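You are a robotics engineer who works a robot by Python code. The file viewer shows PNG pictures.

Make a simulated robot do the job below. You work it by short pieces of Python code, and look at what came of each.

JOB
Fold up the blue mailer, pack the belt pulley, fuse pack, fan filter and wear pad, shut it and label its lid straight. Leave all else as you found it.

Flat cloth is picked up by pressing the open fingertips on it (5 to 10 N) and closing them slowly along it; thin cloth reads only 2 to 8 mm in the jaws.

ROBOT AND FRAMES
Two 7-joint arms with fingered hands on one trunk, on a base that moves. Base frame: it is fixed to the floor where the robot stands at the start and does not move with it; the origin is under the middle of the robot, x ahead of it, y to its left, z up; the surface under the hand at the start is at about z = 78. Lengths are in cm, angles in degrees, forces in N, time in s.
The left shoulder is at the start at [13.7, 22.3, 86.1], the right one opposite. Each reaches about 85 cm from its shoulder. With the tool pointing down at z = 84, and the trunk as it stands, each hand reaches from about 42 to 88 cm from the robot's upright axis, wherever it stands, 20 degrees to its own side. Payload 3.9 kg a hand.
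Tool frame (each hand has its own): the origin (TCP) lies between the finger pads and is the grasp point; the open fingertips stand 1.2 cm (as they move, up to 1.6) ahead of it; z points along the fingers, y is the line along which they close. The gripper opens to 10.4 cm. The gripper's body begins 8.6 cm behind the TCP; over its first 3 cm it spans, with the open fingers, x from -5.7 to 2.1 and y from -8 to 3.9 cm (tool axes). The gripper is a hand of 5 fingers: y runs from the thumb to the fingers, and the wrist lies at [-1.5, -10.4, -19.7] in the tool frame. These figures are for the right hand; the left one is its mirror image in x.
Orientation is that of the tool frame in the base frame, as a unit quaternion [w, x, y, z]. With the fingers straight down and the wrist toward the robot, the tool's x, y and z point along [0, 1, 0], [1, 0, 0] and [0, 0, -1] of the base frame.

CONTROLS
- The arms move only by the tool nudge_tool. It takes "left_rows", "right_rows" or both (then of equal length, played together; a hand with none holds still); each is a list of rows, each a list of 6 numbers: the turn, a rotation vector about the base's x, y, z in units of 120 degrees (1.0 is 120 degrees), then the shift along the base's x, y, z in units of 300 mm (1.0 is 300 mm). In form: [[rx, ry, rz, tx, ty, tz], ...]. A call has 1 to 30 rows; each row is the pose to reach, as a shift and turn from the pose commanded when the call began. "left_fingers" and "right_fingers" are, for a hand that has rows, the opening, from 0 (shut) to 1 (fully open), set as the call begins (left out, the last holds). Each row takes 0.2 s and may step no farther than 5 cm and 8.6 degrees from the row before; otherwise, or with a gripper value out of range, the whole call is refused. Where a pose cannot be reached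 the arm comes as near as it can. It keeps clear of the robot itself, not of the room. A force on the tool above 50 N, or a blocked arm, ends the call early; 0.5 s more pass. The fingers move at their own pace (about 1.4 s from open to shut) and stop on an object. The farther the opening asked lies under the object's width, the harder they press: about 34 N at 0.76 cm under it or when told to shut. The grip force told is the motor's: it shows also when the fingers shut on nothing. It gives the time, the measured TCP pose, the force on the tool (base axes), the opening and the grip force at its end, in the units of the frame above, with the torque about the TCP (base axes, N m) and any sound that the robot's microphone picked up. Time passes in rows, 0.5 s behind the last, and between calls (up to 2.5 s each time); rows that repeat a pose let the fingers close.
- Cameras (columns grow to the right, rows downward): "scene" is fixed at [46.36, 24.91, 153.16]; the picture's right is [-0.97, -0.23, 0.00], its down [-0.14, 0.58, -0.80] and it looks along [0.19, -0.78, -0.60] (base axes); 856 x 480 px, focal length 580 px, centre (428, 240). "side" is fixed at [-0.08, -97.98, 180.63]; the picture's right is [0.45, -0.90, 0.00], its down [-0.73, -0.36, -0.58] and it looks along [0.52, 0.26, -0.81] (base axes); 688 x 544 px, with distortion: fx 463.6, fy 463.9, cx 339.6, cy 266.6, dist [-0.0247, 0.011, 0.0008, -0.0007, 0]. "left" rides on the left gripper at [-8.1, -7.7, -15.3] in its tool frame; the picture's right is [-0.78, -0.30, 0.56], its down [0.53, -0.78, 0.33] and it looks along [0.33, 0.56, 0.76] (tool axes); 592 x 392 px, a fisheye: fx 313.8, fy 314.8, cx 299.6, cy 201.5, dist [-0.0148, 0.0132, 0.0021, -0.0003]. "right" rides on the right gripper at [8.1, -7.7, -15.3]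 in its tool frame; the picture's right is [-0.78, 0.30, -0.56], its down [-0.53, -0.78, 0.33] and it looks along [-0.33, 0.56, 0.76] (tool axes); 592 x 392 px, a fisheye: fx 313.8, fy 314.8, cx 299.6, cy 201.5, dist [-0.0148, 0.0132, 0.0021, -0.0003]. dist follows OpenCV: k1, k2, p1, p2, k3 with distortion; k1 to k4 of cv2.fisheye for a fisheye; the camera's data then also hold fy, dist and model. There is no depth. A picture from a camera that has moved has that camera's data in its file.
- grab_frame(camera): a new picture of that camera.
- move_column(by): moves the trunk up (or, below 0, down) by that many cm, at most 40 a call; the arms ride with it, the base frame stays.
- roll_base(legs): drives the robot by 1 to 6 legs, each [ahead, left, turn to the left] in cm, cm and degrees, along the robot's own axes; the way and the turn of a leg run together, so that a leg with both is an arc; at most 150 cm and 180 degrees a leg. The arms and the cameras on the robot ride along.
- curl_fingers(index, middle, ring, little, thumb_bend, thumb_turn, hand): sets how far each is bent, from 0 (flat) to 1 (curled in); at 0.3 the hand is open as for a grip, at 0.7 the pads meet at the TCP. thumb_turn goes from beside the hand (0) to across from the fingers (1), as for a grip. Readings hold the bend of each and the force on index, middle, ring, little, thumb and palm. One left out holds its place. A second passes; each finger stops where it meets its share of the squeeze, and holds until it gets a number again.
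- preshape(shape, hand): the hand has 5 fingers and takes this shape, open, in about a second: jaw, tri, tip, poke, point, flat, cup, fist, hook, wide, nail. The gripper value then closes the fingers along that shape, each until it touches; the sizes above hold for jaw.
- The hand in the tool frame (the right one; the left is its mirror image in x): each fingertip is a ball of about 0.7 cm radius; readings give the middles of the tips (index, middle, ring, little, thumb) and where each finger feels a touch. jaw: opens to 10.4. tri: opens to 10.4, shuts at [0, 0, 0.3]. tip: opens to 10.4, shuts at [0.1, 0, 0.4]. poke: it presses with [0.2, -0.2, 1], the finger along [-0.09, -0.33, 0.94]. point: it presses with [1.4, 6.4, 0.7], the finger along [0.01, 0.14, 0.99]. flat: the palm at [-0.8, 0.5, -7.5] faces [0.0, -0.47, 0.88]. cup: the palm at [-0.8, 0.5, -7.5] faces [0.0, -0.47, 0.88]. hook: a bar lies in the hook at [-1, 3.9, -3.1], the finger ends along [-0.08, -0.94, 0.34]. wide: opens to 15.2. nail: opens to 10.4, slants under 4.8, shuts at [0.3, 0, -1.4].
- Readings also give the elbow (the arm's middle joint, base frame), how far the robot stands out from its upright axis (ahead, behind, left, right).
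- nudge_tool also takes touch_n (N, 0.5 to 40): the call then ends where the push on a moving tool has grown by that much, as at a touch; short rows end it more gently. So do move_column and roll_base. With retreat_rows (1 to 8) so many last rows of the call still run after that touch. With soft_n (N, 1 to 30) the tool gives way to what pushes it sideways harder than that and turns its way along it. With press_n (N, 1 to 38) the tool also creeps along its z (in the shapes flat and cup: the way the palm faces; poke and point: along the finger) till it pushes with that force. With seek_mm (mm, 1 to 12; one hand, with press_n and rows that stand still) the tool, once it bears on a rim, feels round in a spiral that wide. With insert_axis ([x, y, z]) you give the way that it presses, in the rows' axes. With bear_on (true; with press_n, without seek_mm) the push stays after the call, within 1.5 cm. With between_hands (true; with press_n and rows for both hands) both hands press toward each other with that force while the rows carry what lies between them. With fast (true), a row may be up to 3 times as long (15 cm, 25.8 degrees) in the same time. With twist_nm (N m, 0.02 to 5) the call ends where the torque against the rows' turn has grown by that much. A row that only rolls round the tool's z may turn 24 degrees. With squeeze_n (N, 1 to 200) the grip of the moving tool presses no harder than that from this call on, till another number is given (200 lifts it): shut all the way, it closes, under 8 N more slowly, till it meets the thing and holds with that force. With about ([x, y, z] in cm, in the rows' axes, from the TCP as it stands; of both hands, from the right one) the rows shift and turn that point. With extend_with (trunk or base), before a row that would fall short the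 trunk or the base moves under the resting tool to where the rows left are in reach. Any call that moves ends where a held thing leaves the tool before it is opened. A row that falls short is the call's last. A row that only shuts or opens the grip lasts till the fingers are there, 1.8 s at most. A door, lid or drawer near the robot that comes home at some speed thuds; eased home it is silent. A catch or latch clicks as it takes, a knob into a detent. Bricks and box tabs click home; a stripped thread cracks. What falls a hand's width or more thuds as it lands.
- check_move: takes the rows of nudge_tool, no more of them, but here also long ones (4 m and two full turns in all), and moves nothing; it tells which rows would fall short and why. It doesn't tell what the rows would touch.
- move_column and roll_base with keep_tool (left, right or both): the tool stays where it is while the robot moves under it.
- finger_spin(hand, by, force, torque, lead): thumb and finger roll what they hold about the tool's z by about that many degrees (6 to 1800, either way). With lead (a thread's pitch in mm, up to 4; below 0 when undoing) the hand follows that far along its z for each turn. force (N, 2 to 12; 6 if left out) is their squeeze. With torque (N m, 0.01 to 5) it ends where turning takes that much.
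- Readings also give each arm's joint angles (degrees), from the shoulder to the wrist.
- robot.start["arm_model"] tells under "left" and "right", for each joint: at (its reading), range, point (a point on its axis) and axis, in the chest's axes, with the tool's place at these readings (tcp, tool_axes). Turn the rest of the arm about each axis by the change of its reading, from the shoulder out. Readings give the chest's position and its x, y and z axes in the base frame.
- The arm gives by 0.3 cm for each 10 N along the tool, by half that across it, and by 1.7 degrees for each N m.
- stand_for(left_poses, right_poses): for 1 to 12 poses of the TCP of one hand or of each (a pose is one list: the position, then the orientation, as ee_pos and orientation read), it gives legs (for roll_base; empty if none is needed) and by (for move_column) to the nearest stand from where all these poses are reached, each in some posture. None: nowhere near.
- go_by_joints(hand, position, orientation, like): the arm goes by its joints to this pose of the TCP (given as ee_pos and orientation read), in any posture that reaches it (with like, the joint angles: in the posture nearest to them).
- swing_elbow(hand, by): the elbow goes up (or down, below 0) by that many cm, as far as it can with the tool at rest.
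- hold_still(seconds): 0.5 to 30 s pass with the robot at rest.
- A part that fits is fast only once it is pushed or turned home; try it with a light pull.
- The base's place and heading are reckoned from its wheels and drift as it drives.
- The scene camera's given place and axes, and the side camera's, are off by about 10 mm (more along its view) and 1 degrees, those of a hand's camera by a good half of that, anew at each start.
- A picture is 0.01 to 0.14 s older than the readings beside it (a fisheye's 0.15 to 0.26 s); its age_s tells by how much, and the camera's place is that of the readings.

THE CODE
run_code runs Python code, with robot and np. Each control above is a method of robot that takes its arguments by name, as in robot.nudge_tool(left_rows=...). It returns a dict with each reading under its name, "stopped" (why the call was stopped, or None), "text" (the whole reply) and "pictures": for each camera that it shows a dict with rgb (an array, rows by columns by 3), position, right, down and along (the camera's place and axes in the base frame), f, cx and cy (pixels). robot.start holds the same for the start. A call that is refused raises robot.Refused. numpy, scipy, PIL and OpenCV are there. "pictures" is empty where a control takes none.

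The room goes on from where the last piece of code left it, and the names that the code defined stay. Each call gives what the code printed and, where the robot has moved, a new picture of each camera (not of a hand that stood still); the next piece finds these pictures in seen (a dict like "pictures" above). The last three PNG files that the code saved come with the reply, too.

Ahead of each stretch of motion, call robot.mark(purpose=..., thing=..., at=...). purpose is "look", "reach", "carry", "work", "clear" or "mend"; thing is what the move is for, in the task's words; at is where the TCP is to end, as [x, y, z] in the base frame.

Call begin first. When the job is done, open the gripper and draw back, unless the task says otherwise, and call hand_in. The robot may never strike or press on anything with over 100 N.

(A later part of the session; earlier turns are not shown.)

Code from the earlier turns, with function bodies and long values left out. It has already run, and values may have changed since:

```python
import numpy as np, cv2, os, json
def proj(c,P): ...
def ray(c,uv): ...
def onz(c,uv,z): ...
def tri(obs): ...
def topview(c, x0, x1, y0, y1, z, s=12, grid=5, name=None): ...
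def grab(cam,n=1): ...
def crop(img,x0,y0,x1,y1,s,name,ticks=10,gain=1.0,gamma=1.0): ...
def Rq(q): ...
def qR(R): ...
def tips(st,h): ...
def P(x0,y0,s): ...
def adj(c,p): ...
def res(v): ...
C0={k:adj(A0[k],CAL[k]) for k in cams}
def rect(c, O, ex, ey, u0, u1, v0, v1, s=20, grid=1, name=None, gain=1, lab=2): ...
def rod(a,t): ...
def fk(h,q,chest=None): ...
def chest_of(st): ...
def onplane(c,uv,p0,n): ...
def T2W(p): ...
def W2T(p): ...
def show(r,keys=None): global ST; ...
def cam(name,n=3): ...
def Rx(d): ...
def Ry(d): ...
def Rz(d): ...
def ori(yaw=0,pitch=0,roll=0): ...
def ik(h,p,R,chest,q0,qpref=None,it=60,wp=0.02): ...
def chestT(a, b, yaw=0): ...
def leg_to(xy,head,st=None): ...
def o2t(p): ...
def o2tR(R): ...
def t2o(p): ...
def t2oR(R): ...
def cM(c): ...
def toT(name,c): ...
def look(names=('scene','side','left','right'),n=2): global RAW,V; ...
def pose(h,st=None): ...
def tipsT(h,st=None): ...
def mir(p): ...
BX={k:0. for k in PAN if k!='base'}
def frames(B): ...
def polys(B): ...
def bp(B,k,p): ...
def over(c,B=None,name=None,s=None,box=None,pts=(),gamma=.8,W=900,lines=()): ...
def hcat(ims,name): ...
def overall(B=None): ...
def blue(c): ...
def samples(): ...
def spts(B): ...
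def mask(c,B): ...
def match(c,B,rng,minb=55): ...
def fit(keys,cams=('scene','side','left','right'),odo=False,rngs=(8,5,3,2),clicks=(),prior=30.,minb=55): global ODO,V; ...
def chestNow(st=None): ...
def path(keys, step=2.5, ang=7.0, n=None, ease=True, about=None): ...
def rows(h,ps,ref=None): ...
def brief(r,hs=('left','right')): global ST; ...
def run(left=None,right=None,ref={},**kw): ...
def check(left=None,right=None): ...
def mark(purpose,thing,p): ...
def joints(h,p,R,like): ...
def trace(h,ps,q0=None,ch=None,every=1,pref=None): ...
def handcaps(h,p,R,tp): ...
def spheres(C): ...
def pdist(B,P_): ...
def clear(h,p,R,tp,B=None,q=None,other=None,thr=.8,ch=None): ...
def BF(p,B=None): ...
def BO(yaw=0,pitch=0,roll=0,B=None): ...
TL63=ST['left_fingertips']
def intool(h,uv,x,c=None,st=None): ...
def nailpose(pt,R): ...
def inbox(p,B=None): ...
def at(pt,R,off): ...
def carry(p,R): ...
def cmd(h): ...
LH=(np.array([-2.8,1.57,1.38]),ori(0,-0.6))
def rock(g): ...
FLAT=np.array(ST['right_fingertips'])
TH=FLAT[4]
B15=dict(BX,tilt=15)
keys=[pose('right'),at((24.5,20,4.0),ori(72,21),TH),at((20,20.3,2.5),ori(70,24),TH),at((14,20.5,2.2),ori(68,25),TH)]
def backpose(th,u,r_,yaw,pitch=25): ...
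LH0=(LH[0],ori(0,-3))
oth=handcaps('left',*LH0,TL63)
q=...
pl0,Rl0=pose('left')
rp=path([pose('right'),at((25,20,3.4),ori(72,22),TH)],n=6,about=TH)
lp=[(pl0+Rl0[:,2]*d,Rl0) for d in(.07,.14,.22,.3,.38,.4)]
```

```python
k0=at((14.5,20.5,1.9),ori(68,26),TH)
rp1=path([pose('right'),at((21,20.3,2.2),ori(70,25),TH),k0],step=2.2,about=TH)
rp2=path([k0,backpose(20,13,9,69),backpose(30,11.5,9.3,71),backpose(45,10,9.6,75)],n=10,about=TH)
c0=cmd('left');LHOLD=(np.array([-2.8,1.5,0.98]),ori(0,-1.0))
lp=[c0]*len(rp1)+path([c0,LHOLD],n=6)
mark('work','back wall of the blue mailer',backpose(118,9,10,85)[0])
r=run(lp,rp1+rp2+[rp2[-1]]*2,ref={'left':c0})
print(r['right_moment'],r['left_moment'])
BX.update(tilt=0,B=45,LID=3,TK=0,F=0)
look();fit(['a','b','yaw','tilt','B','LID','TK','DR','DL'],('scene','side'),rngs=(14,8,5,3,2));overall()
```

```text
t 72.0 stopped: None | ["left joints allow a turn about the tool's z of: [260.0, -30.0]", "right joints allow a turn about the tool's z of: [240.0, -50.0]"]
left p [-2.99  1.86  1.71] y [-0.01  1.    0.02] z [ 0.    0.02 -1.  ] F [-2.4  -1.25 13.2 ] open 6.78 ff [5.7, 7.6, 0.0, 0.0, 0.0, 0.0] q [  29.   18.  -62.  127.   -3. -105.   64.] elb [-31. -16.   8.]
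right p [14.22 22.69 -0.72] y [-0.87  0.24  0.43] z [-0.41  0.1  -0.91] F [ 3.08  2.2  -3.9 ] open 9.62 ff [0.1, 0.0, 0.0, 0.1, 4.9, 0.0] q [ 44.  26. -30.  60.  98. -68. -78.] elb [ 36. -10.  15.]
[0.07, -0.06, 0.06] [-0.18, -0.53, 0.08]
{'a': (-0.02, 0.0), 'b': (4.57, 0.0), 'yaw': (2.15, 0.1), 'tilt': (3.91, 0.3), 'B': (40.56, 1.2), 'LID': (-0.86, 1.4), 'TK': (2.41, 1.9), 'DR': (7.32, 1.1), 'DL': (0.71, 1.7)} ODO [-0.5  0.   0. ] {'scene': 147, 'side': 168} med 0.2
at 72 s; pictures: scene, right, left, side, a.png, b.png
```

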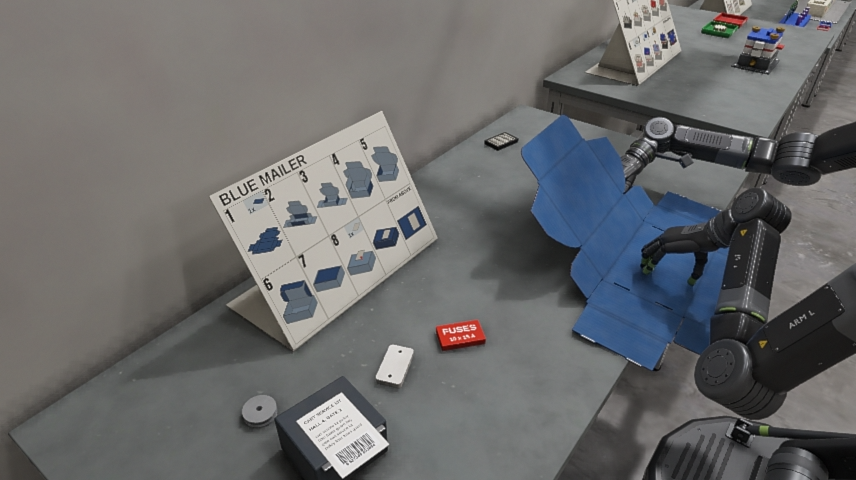

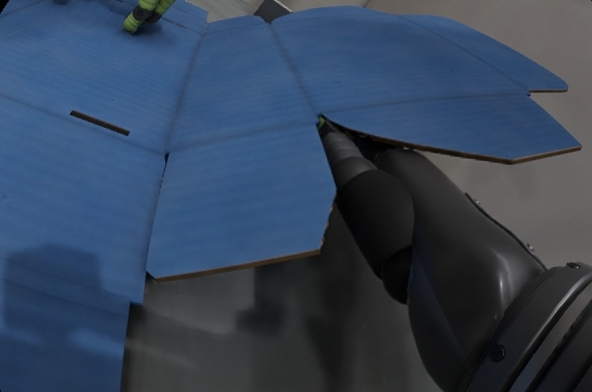

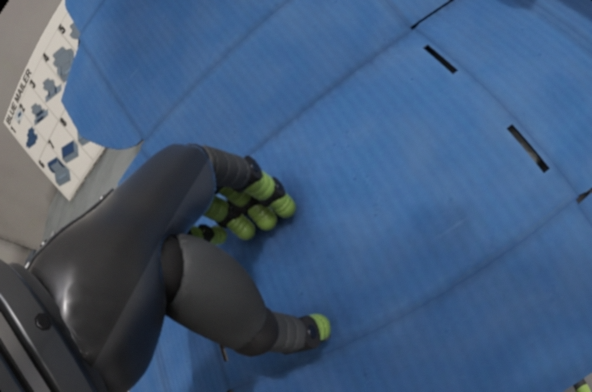

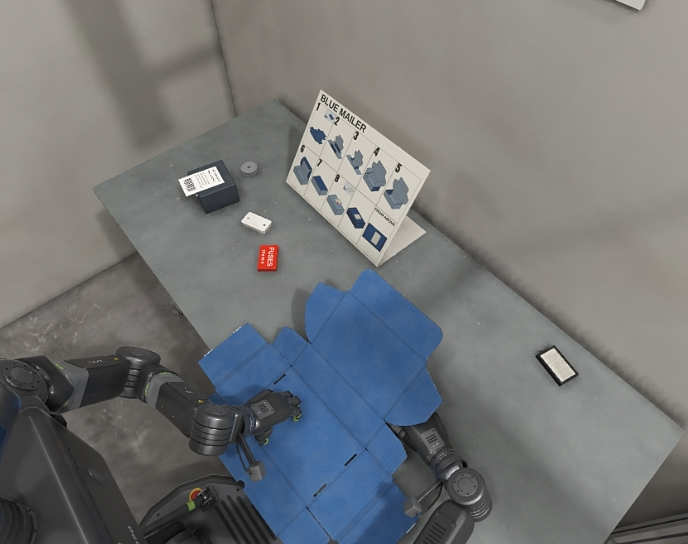

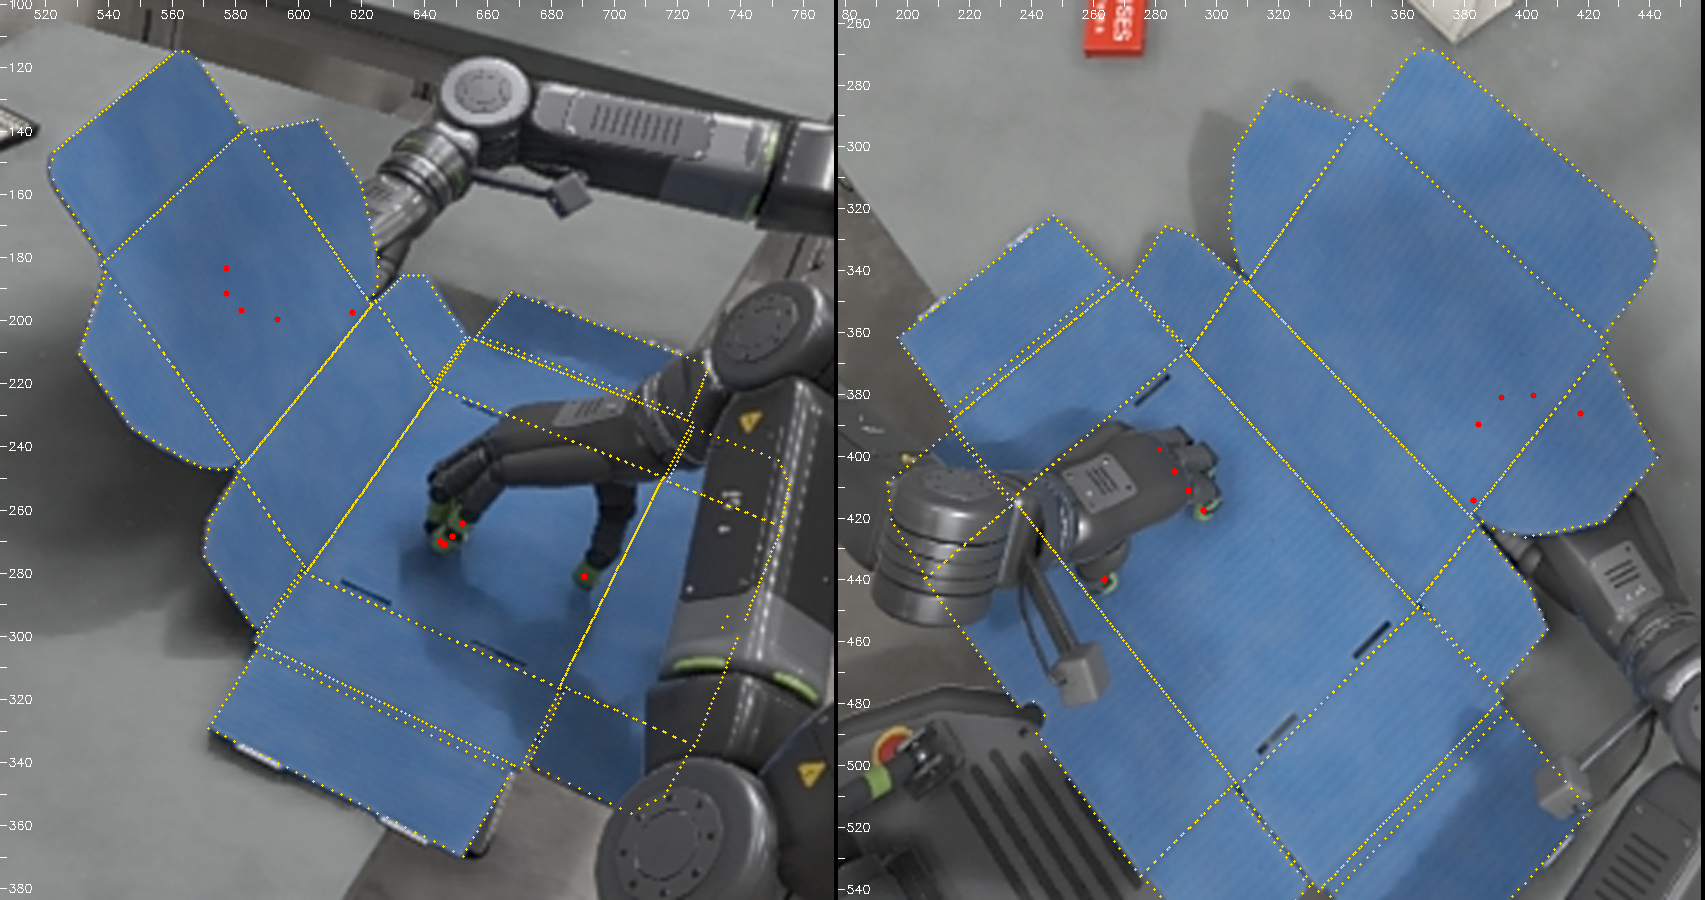

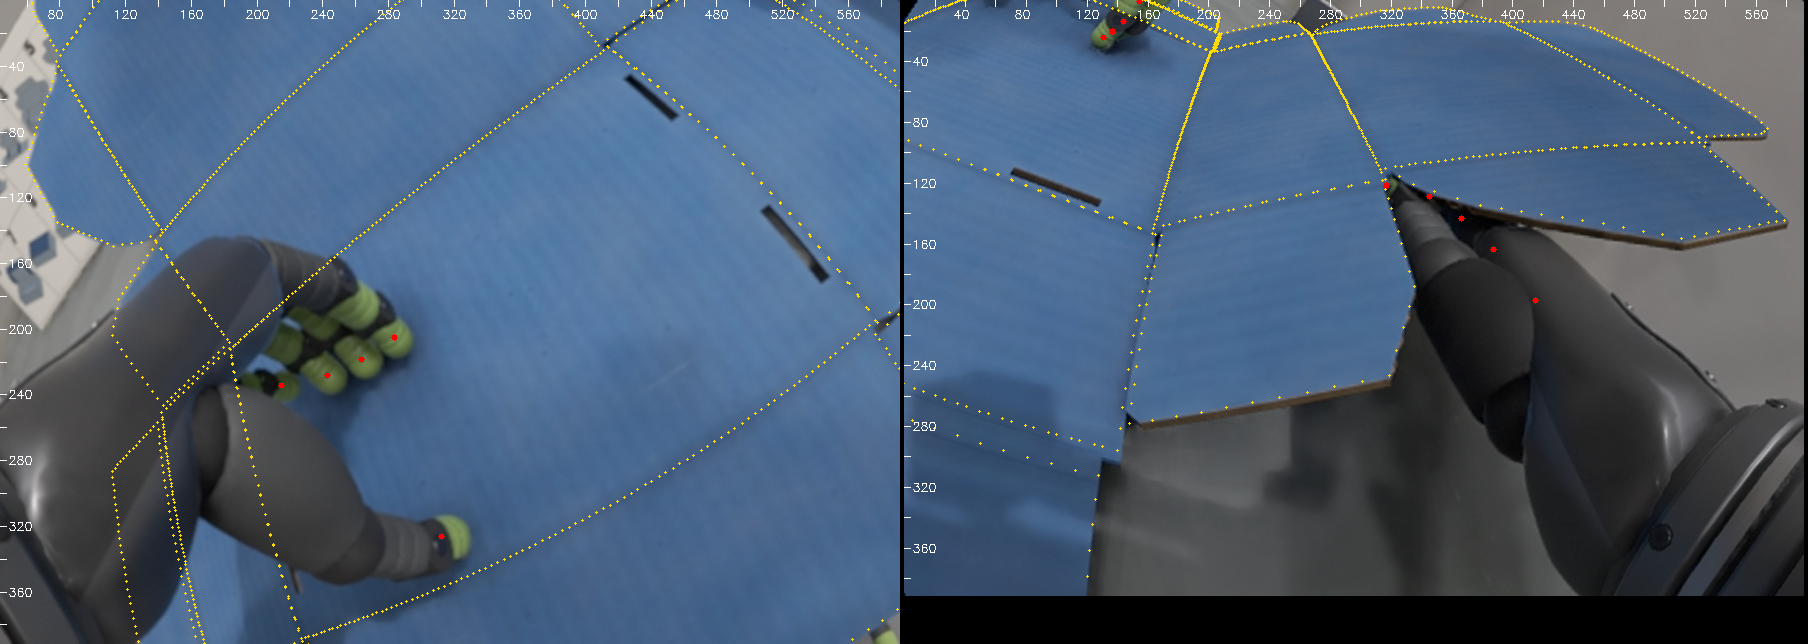

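```python
def lidpose(th,u,r_,yaw,pitch=25,lid=6):
    return at(bp(dict(BX,tilt=0,B=th,LID=lid),'LID',(u,8+r_,-0.95)),ori(yaw+BX['yaw'],pitch),TH)
pl0,Rl0=pose('left')
seq=[(52,9.5,12,74,25,2),(62,8,15,78,25,5),(75,6,17,83),(90,5.5,17,85),(102,5.5,17,85),(110,5.5,17,85)]
q=ST['right_joint angles'];oth=handcaps('left',pl0-[0,0,.35],Rl0,TL63)
for a_ in seq:
    p,R=lidpose(*a_);B=dict(BX,tilt=0,B=a_[0],LID=a_[5] if len(a_)>5 else 6,TK=0)
    q,e,er,pts=ik('right',p,R,chestNow(),q,it=14);print(a_,q.round(),round(e,1),pts[3].round(),clear('right',p,R,FLAT,B,q,oth,thr=.5),{k:v for k,v in clear('left',pl0-[0,0,.35],Rl0,TL63,B,thr=1.5).items() if 'base' not in k and 'table' not in k})
rp=path([pose('right')]+[lidpose(*a_) for a_ in seq],step=1.7,about=TH)
lp=[(pl0-[0,0,d],Rl0) for d in(.1,.2,.3,.4,.5,.6,.7)]
r=run(lp,rp+[rp[-1]]*2);print(r['right_moment'],r['left_moment'])
BX.update(tilt=0,B=110,LID=6,TK=0,F=0)
look();fit(['a','b','yaw','tilt','B','LID','TK','DR','DL'],('scene','side'),rngs=(14,8,5,3,2));overall()
```

```text
(52, 9.5, 12, 74, 25, 2) [ 48.  24. -31.  58.  97. -70. -76.] 0.0 [35. -9. 16.] {'th/LID': 0.1, 'th/DR': 0.3, 'palm/DR': -0.2} {'th/F': 0.7}
(62, 8, 15, 78, 25, 5) [ 51.  24. -32.  61.  97. -74. -72.] 0.0 [35. -7. 18.] {'th/LID': 0.1} {'th/F': 0.7}
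(75, 6, 17, 83) [ 52.  25. -33.  70.  98. -76. -67.] 0.0 [35. -8. 18.] {'th/LID': 0.1} {'th/F': 0.7}
(90, 5.5, 17, 85) [ 47.  29. -33.  82.  99. -75. -62.] 0.0 [ 37. -10.  17.] {'th/LID': 0.1} {'th/F': 0.7}
(102, 5.5, 17, 85) [ 41.  33. -32.  91.  99. -73. -58.] 0.0 [ 39. -13.  16.] {'th/LID': 0.1} {'th/F': 0.7}
(110, 5.5, 17, 85) [ 38.  35. -32.  96.  99. -71. -57.] 0.0 [ 40. -14.  15.] {'th/LID': 0.1} {'th/F': 0.7}
t 76.8 stopped: None | ["left joints allow a turn about the tool's z of: [160.0, -30.0]", "right joints allow a turn about the tool's z of: [130.0, -140.0]"]
left p [-2.67  1.52  1.15] y [-0.    1.    0.01] z [ 0.01  0.01 -1.  ] F [ 2.28 -4.79 17.9 ] open 6.51 ff [0.0, 16.2, 0.0, 0.1, 1.9, 0.1] q [  29.   18.  -62.  126.   -2. -104.   64.] elb [-31. -16.   8.]
right p [ 8.77 10.84  9.64] y [-0.9   0.04  0.43] z [-0.43  0.03 -0.9 ] F [0.1  1.02 0.4 ] open 9.62 ff [0.0, 0.0, 0.0, 0.0, 1.1, 0.0] q [ 38.  35. -32.  97.  98. -71. -56.] elb [ 40. -14.  15.]
[0.05, 0.07, -0.04] [-0.11, -0.47, -0.03]
{'a': (0.04, 0.1), 'b': (4.19, 0.0), 'yaw': (-0.02, 0.1), 'tilt': (-0.34, 0.4), 'B': (108.77, 0.5), 'LID': (4.36, 0.5), 'TK': (1.67, 0.8), 'DR': (3.16, 0.7), 'DL': (-7.39, 0.9)} ODO [-0.5  0.   0. ] {'scene': 387, 'side': 128} med 0.39
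at 77 s; pictures: scene, right, left, side, a.png, b.png
```

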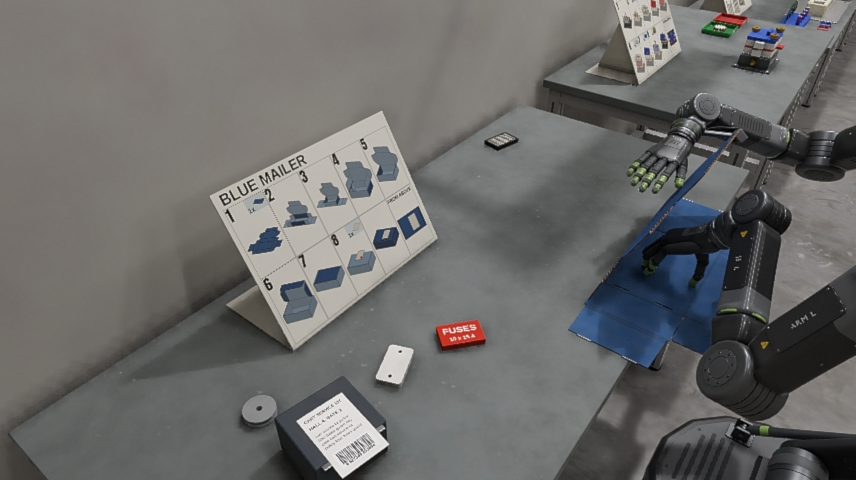

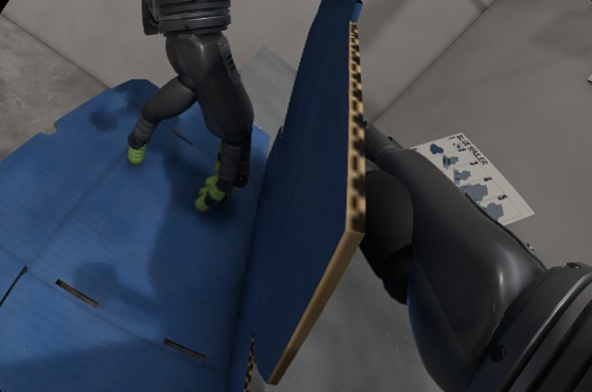

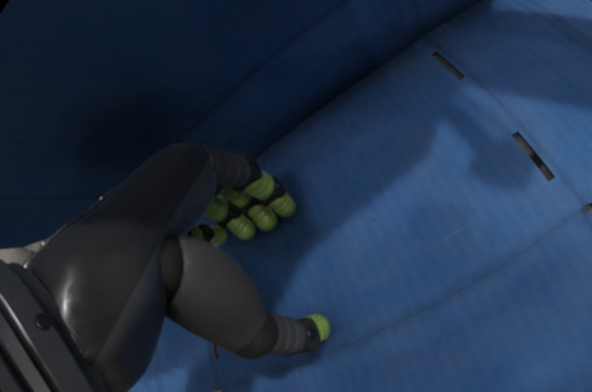

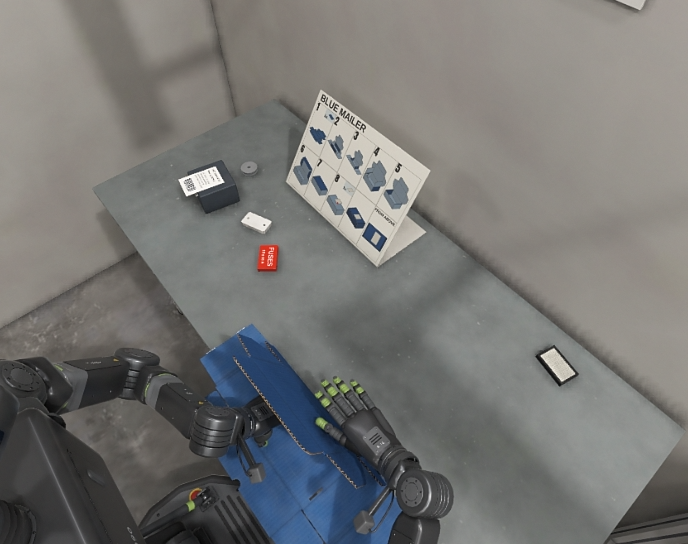

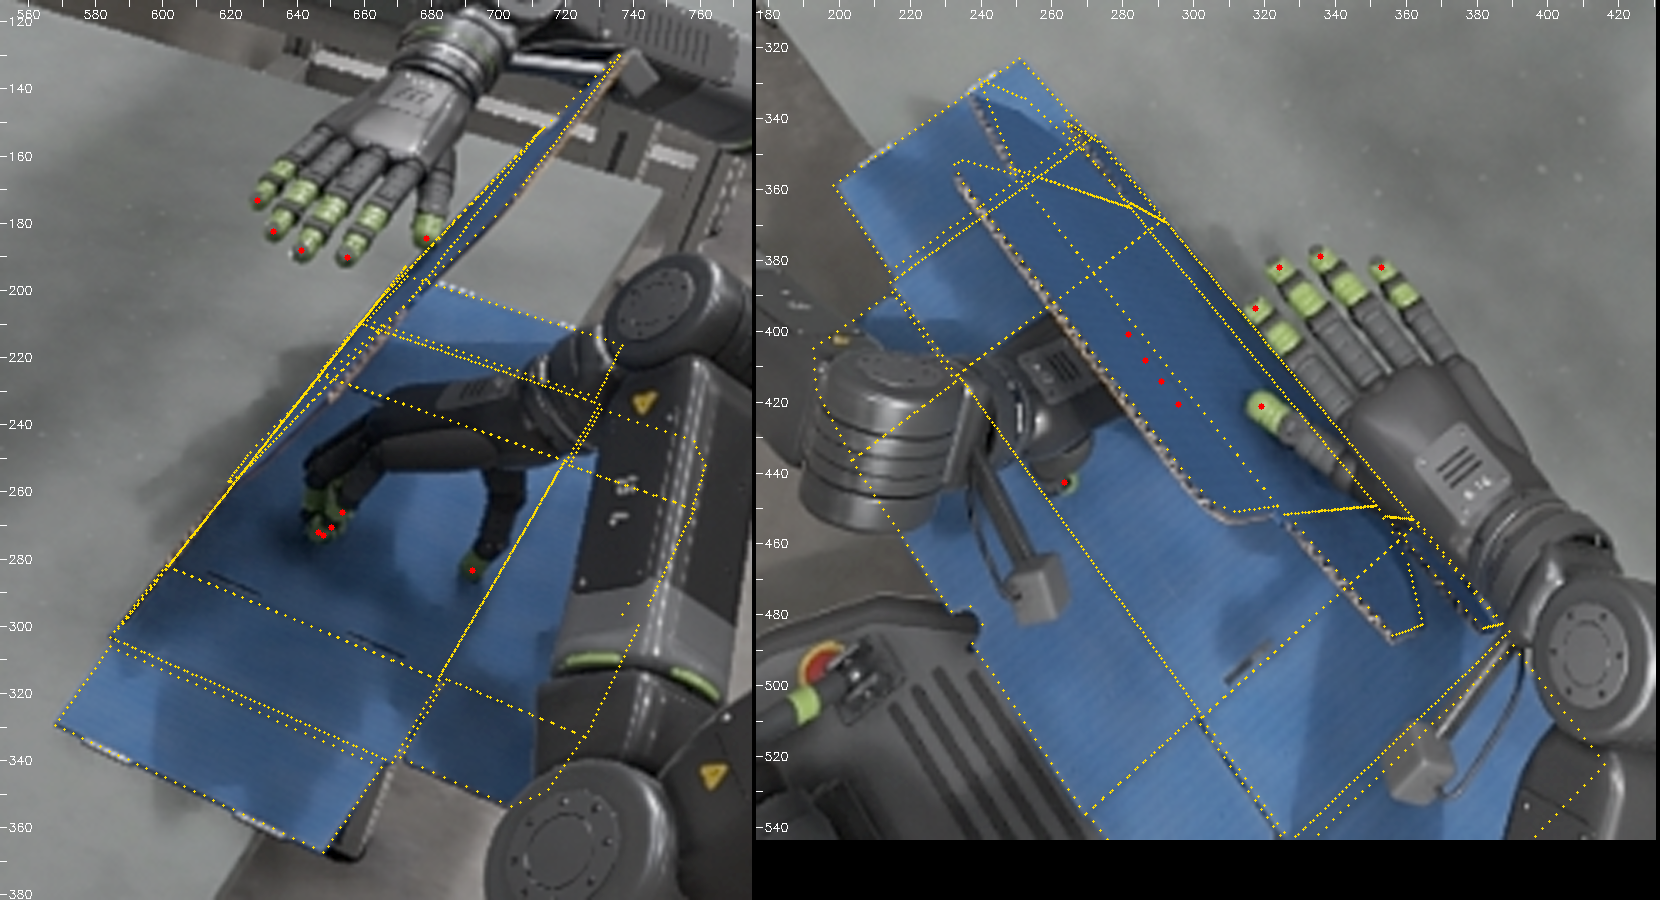

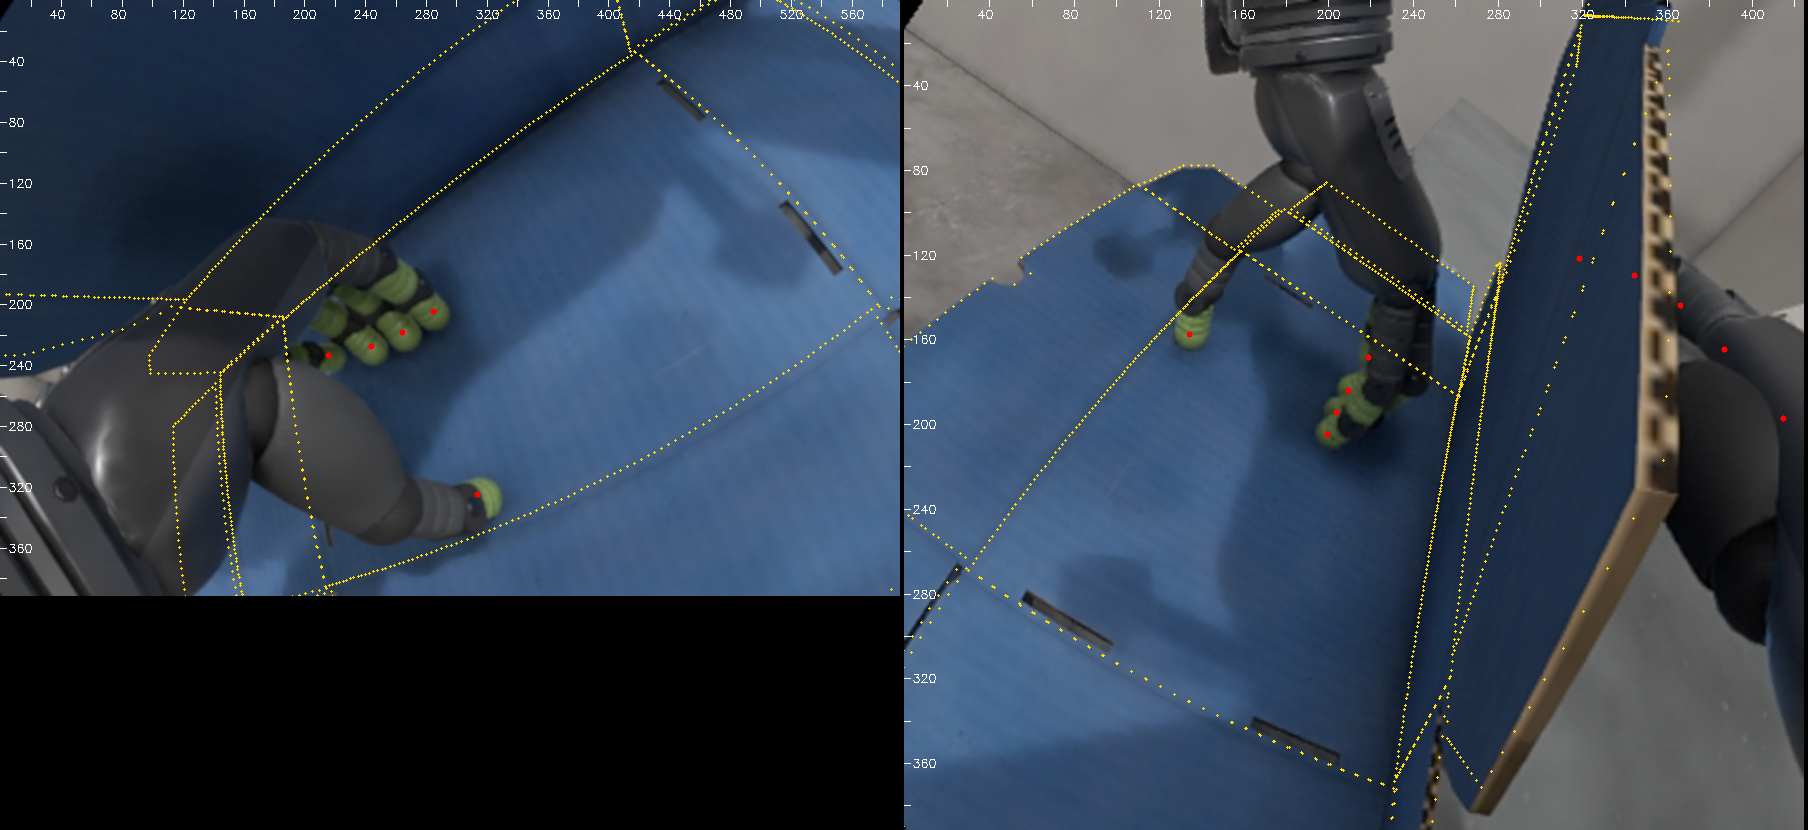

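```python
BX.update(tilt=0,DL=0)
rp=path([pose('right'),lidpose(95,6,17,85,25,2),lidpose(76,8,16,82,25,0)],step=2.2,about=TH)
mark('clear','back wall of the blue mailer',rp[-1][0])
r=run(right=rp)
BX.update(B=85,LID=0,TK=0,DR=2)
look();fit(['a','b','yaw','B','LID','TK','DR'],('scene','side','right'),rngs=(14,8,5,3,2));overall()
```

```text
t 78.6 stopped: None | ["right joints allow a turn about the tool's z of: [220.0, -110.0]"]
right p [11.98 20.65  8.81] y [-0.9   0.13  0.41] z [-0.41  0.06 -0.91] F [-0.17  0.91  0.  ] open 9.62 ff [0.0, 0.0, 0.0, 0.1, 0.5, 0.1] q [ 49.  28. -32.  73.  98. -75. -66.] elb [37. -9. 17.]
{'a': (0.12, 0.0), 'b': (4.06, 0.0), 'yaw': (-0.45, 0.1), 'B': (74.65, 0.4), 'LID': (3.09, 0.6), 'TK': (41.73, 4.4), 'DR': (0.86, 1.1)} ODO [-0.5  0.   0. ] {'scene': 130, 'side': 131, 'right': 97} med 0.37
at 79 s; pictures: scene, right, side, a.png, b.png
```

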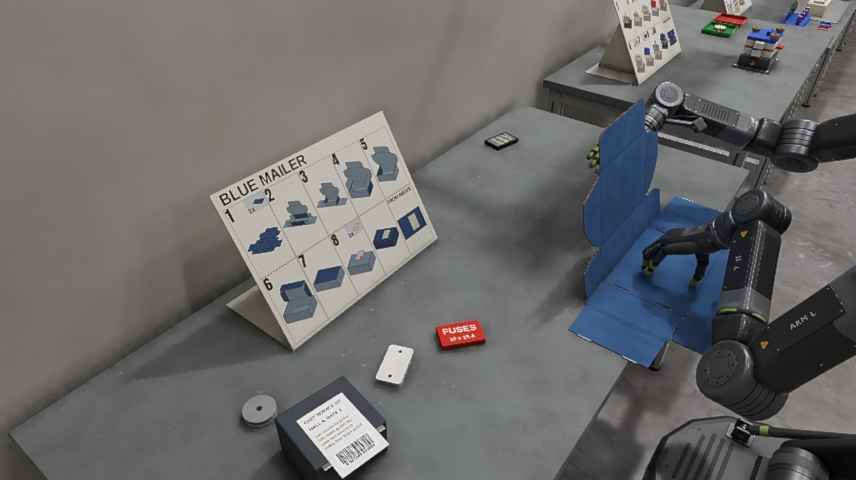

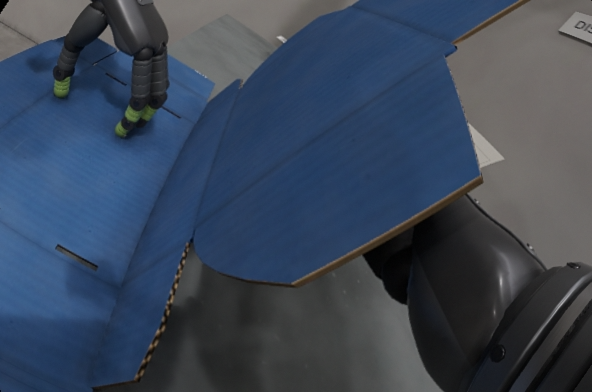

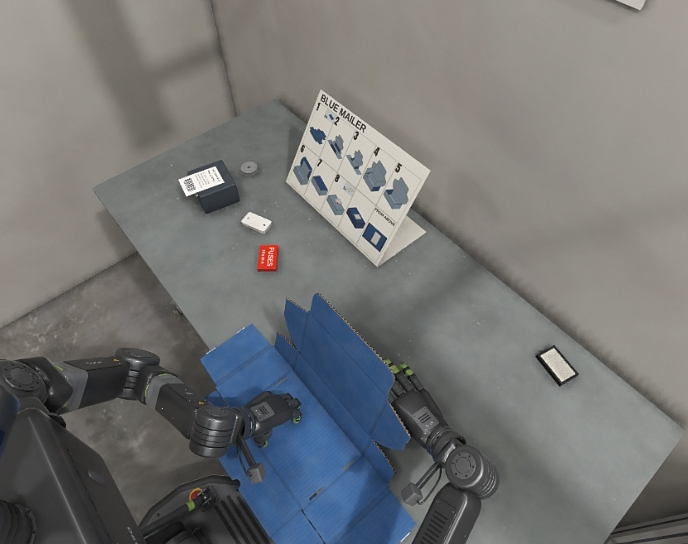

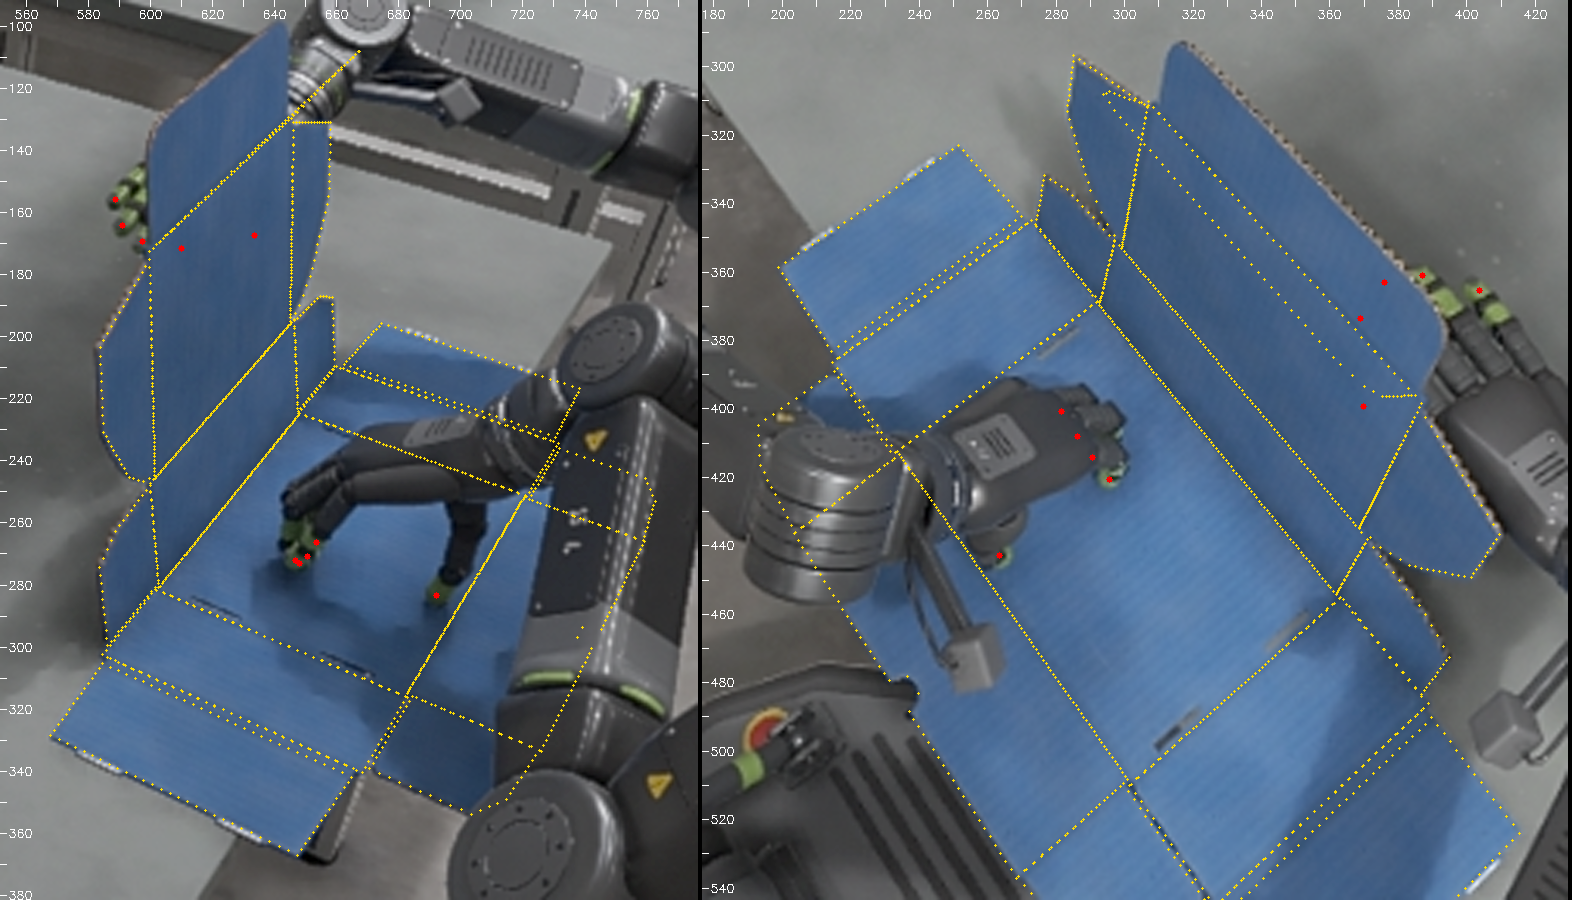

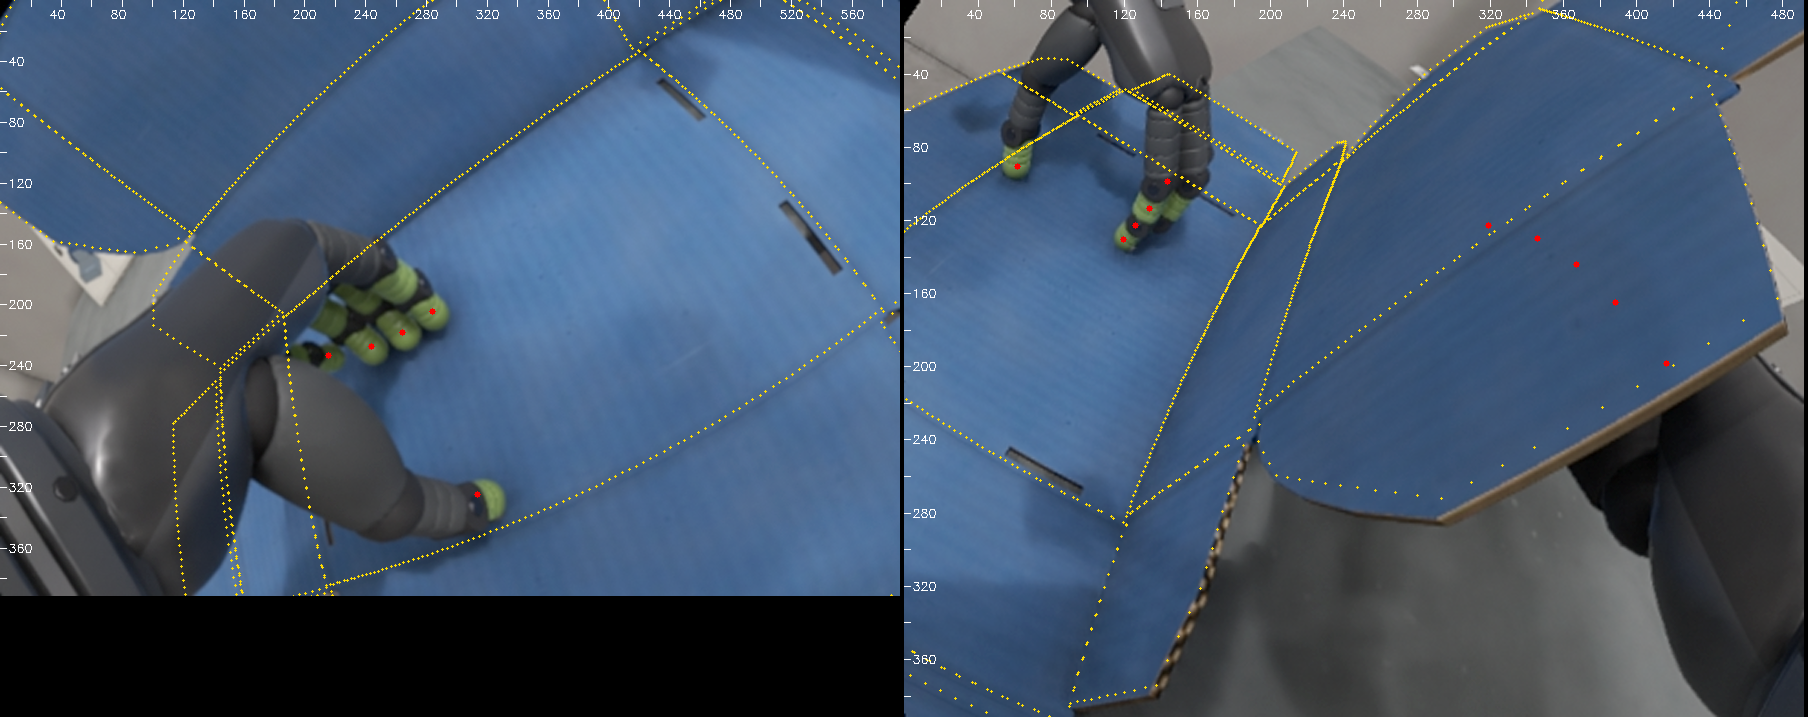

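```python
BX.update(TK=0,LID=2)
crop(V['side']['rgb'],0,330,260,544,4,'a.png',gamma=.55)
for uv in[(62,290),(65,303),(5,262)]:
    for y in(-10,-14):
        q=onplane(C0['side'],uv,np.array([0,y,0.]),np.array([0,1.,0]))[0];c=chest_of(robot.start);print(uv,q,c[1].T@(q-c[0]))
LS=(BF((-26,2.5,1.2)),BO(-45,-2));oth=handcaps('left',*LS,TL63);ql=trace('left',[LS])
q=ST['right_joint angles']
for a_ in[(90,6,17,85),(120,6,17,85),(145,6,17,85),(165,6,17,85)]:
    p,R=lidpose(*a_);B=dict(BX,B=a_[0],LID=6,TK=0)
    q,e,er,pts=ik('right',p,R,chestNow(),q,it=25);print(a_,q.round(),round(e,1),pts[3].round(),clear('right',p,R,FLAT,B,q,oth,thr=1),{k:v for k,v in clear('left',*LS,TL63,B,ql,thr=2).items() if 'table' not in k and k[-2:] not in('IL','TL','SL')},bp(B,'TK',(0,38.8)))
```

```text
(62, 290) [ 22.72 -10.    85.39] [12.07 -9.8   3.44]
(62, 290) [ 21.65 -14.    89.71] [  9.15 -13.8    6.81]
(65, 303) [ 21.18 -10.    81.51] [12.47 -9.81 -0.71]
(65, 303) [ 20.19 -14.    86.  ] [  9.53 -13.8    2.85]
(5, 262) [ 18.17 -10.   102.75] [ 0.11 -9.77 16.82]
(5, 262) [ 17.31 -14.   106.28] [ -2.27 -13.76  19.58]
0 [ 34.  68. -49. 115.  69. -49.  -5.] 0.0 0.0 elb [-52. -23.  26.] wr [-34.   1.  21.]
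(90, 6, 17, 85) [ 44.  32. -32.  86.  98. -74. -59.] 0.0 [ 39. -12.  16.] {'th/LID': 0.1} {} [ 0.17  9.66 30.82]
(120, 6, 17, 85) [ 30.  40. -30. 105.  97. -67. -54.] 0.0 [ 42. -18.  14.] {'th/LID': 0.1} {'f0/EBL': 1.4} [ 0.05 -5.35 25.51]
(145, 6, 17, 85) [ 18.  43. -29. 111.  95. -60. -59.] 0.0 [ 44. -24.  13.] {'th/LID': 0.1, 'th/DR': 0.7} {'f0/EBL': 1.9} [ -0.03 -14.44  15.77]
(165, 6, 17, 85) [ 10.  42. -30. 109.  94. -57. -67.] 0.0 [ 43. -27.  12.] {'th/LID': 0.0, 'f0/LID': 0.3, 'f1/LID': 0.7, 'th/DR': 0.1} {} [ -0.06 -18.19   5.77]
at 79 s; pictures: a.png
```

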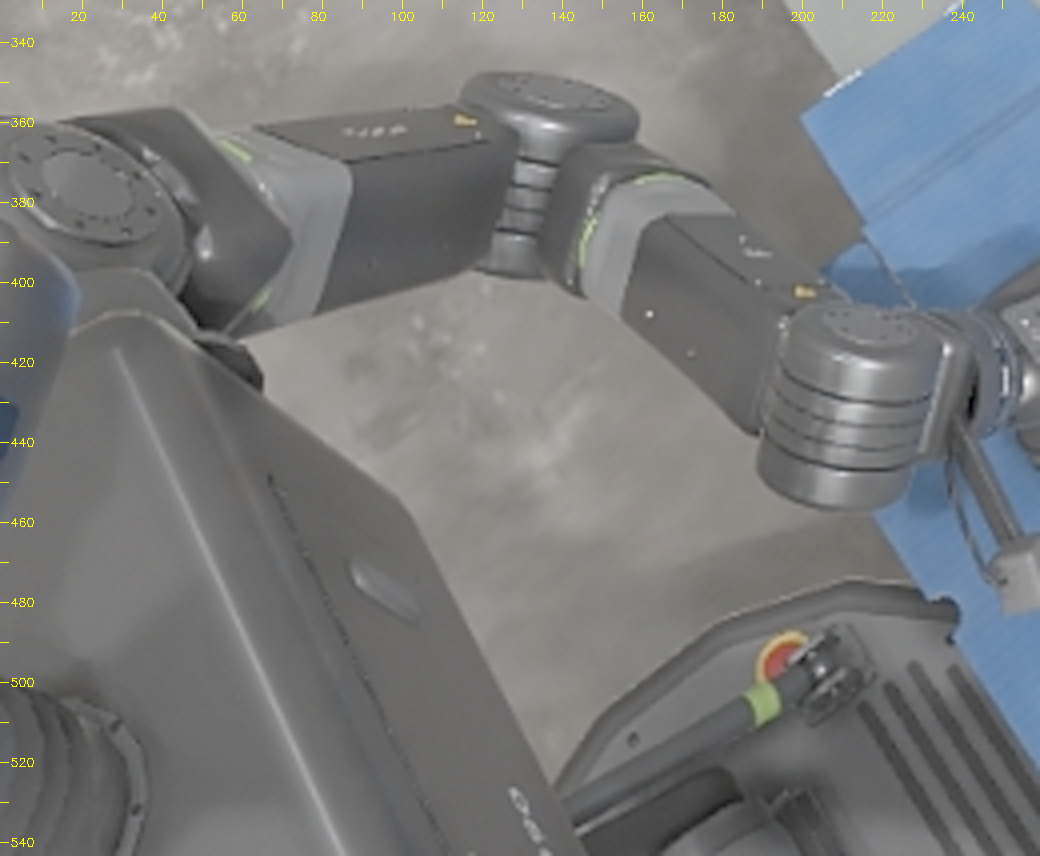

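```python
k=lidpose(40,9,17,72,27,0)
q=trace('right',[k]);print(clear('right',*k,FLAT,dict(BX,B=46,LID=0),q))
rp=path([pose('right'),lidpose(58,8.5,16.5,77,26,0),k],n=7,about=TH)
c0=cmd('left');pl0,Rl0=pose('left')
LS=(BF((-25.6,1.4,1.9)),BO(-30,0))
lp=[c0]*6+path([c0,(pl0+[-.5,0,1.6],BO(-2,0)),(LS[0]+[2.5,0,1.0],BO(-26,0)),LS],n=13)
mark('reach','blue mailer',LS[0])
r=run(lp,rp,ref={'left':c0})
r=run(left=[pose('left')]*6,press_n=24,bear_on=True)
BX.update(B=50,LID=0)
look();fit(['a','b','yaw','B','LID','TK'],('scene','side'),rngs=(14,8,5,3,2));overall()
print(ST['right_finger forces'],inbox(tipsT('left')))
```

```text
0 [ 55.  20. -30.  44.  97. -69. -80.] 0.0 0.0 elb [32. -6. 18.] wr [31. 24. 16.]
{'palm/DR': 0.4}
t 83.5 stopped: None | ["left joints allow a turn about the tool's z of: [200.0, -80.0]", "right joints allow a turn about the tool's z of: [200.0, -20.0]"]
left p [-25.46   5.53   1.56] y [ 0.51  0.86 -0.02] z [-0.01 -0.02 -1.  ] F [-0.67  0.8  -0.5 ] open 6.5 ff [0.0, 0.0, 0.0, 0.0, 0.0, 0.1] q [ 24.  69. -41. 124.  50. -52.  21.] elb [-52. -24.  25.]
right p [13.39 28.63  3.48] y [-0.84  0.29  0.45] z [-0.43  0.14 -0.89] F [-0.01 -0.22 -1.2 ] open 9.62 ff [0.0, 0.0, 0.1, 0.0, 0.0, 0.2] q [ 54.  20. -29.  47.  96. -69. -79.] elb [33. -6. 18.]
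t 85.3 stopped: None | ["left joints allow a turn about the tool's z of: [200.0, -80.0]"]
left p [-25.44   5.66   1.36] y [0.51 0.86 0.01] z [-0.    0.01 -1.  ] F [-3.83 -4.26 26.6 ] open 6.67 ff [13.1, 7.3, 0.0, 0.0, 5.6, 0.1] q [ 22.  68. -41. 124.  49. -50.  21.] elb [-52. -25.  25.]
{'a': (0.13, 0.0), 'b': (3.99, 0.0), 'yaw': (-0.71, 0.1), 'B': (44.99, 0.7), 'LID': (-1.89, 1.1), 'TK': (3.68, 1.7)} ODO [-0.5  0.   0. ] {'scene': 187, 'side': 180} med 0.29
[0.1, 0.1, 0.0, 0.1, 0.1, 0.2] [[-23.12   4.45   0.88]
 [-24.68   5.24   1.04]
 [-25.89   6.23   1.34]
 [-27.23   7.01   2.65]
 [-27.62  -2.11   0.97]]
at 85 s; pictures: scene, right, left, side, a.png, b.png
```

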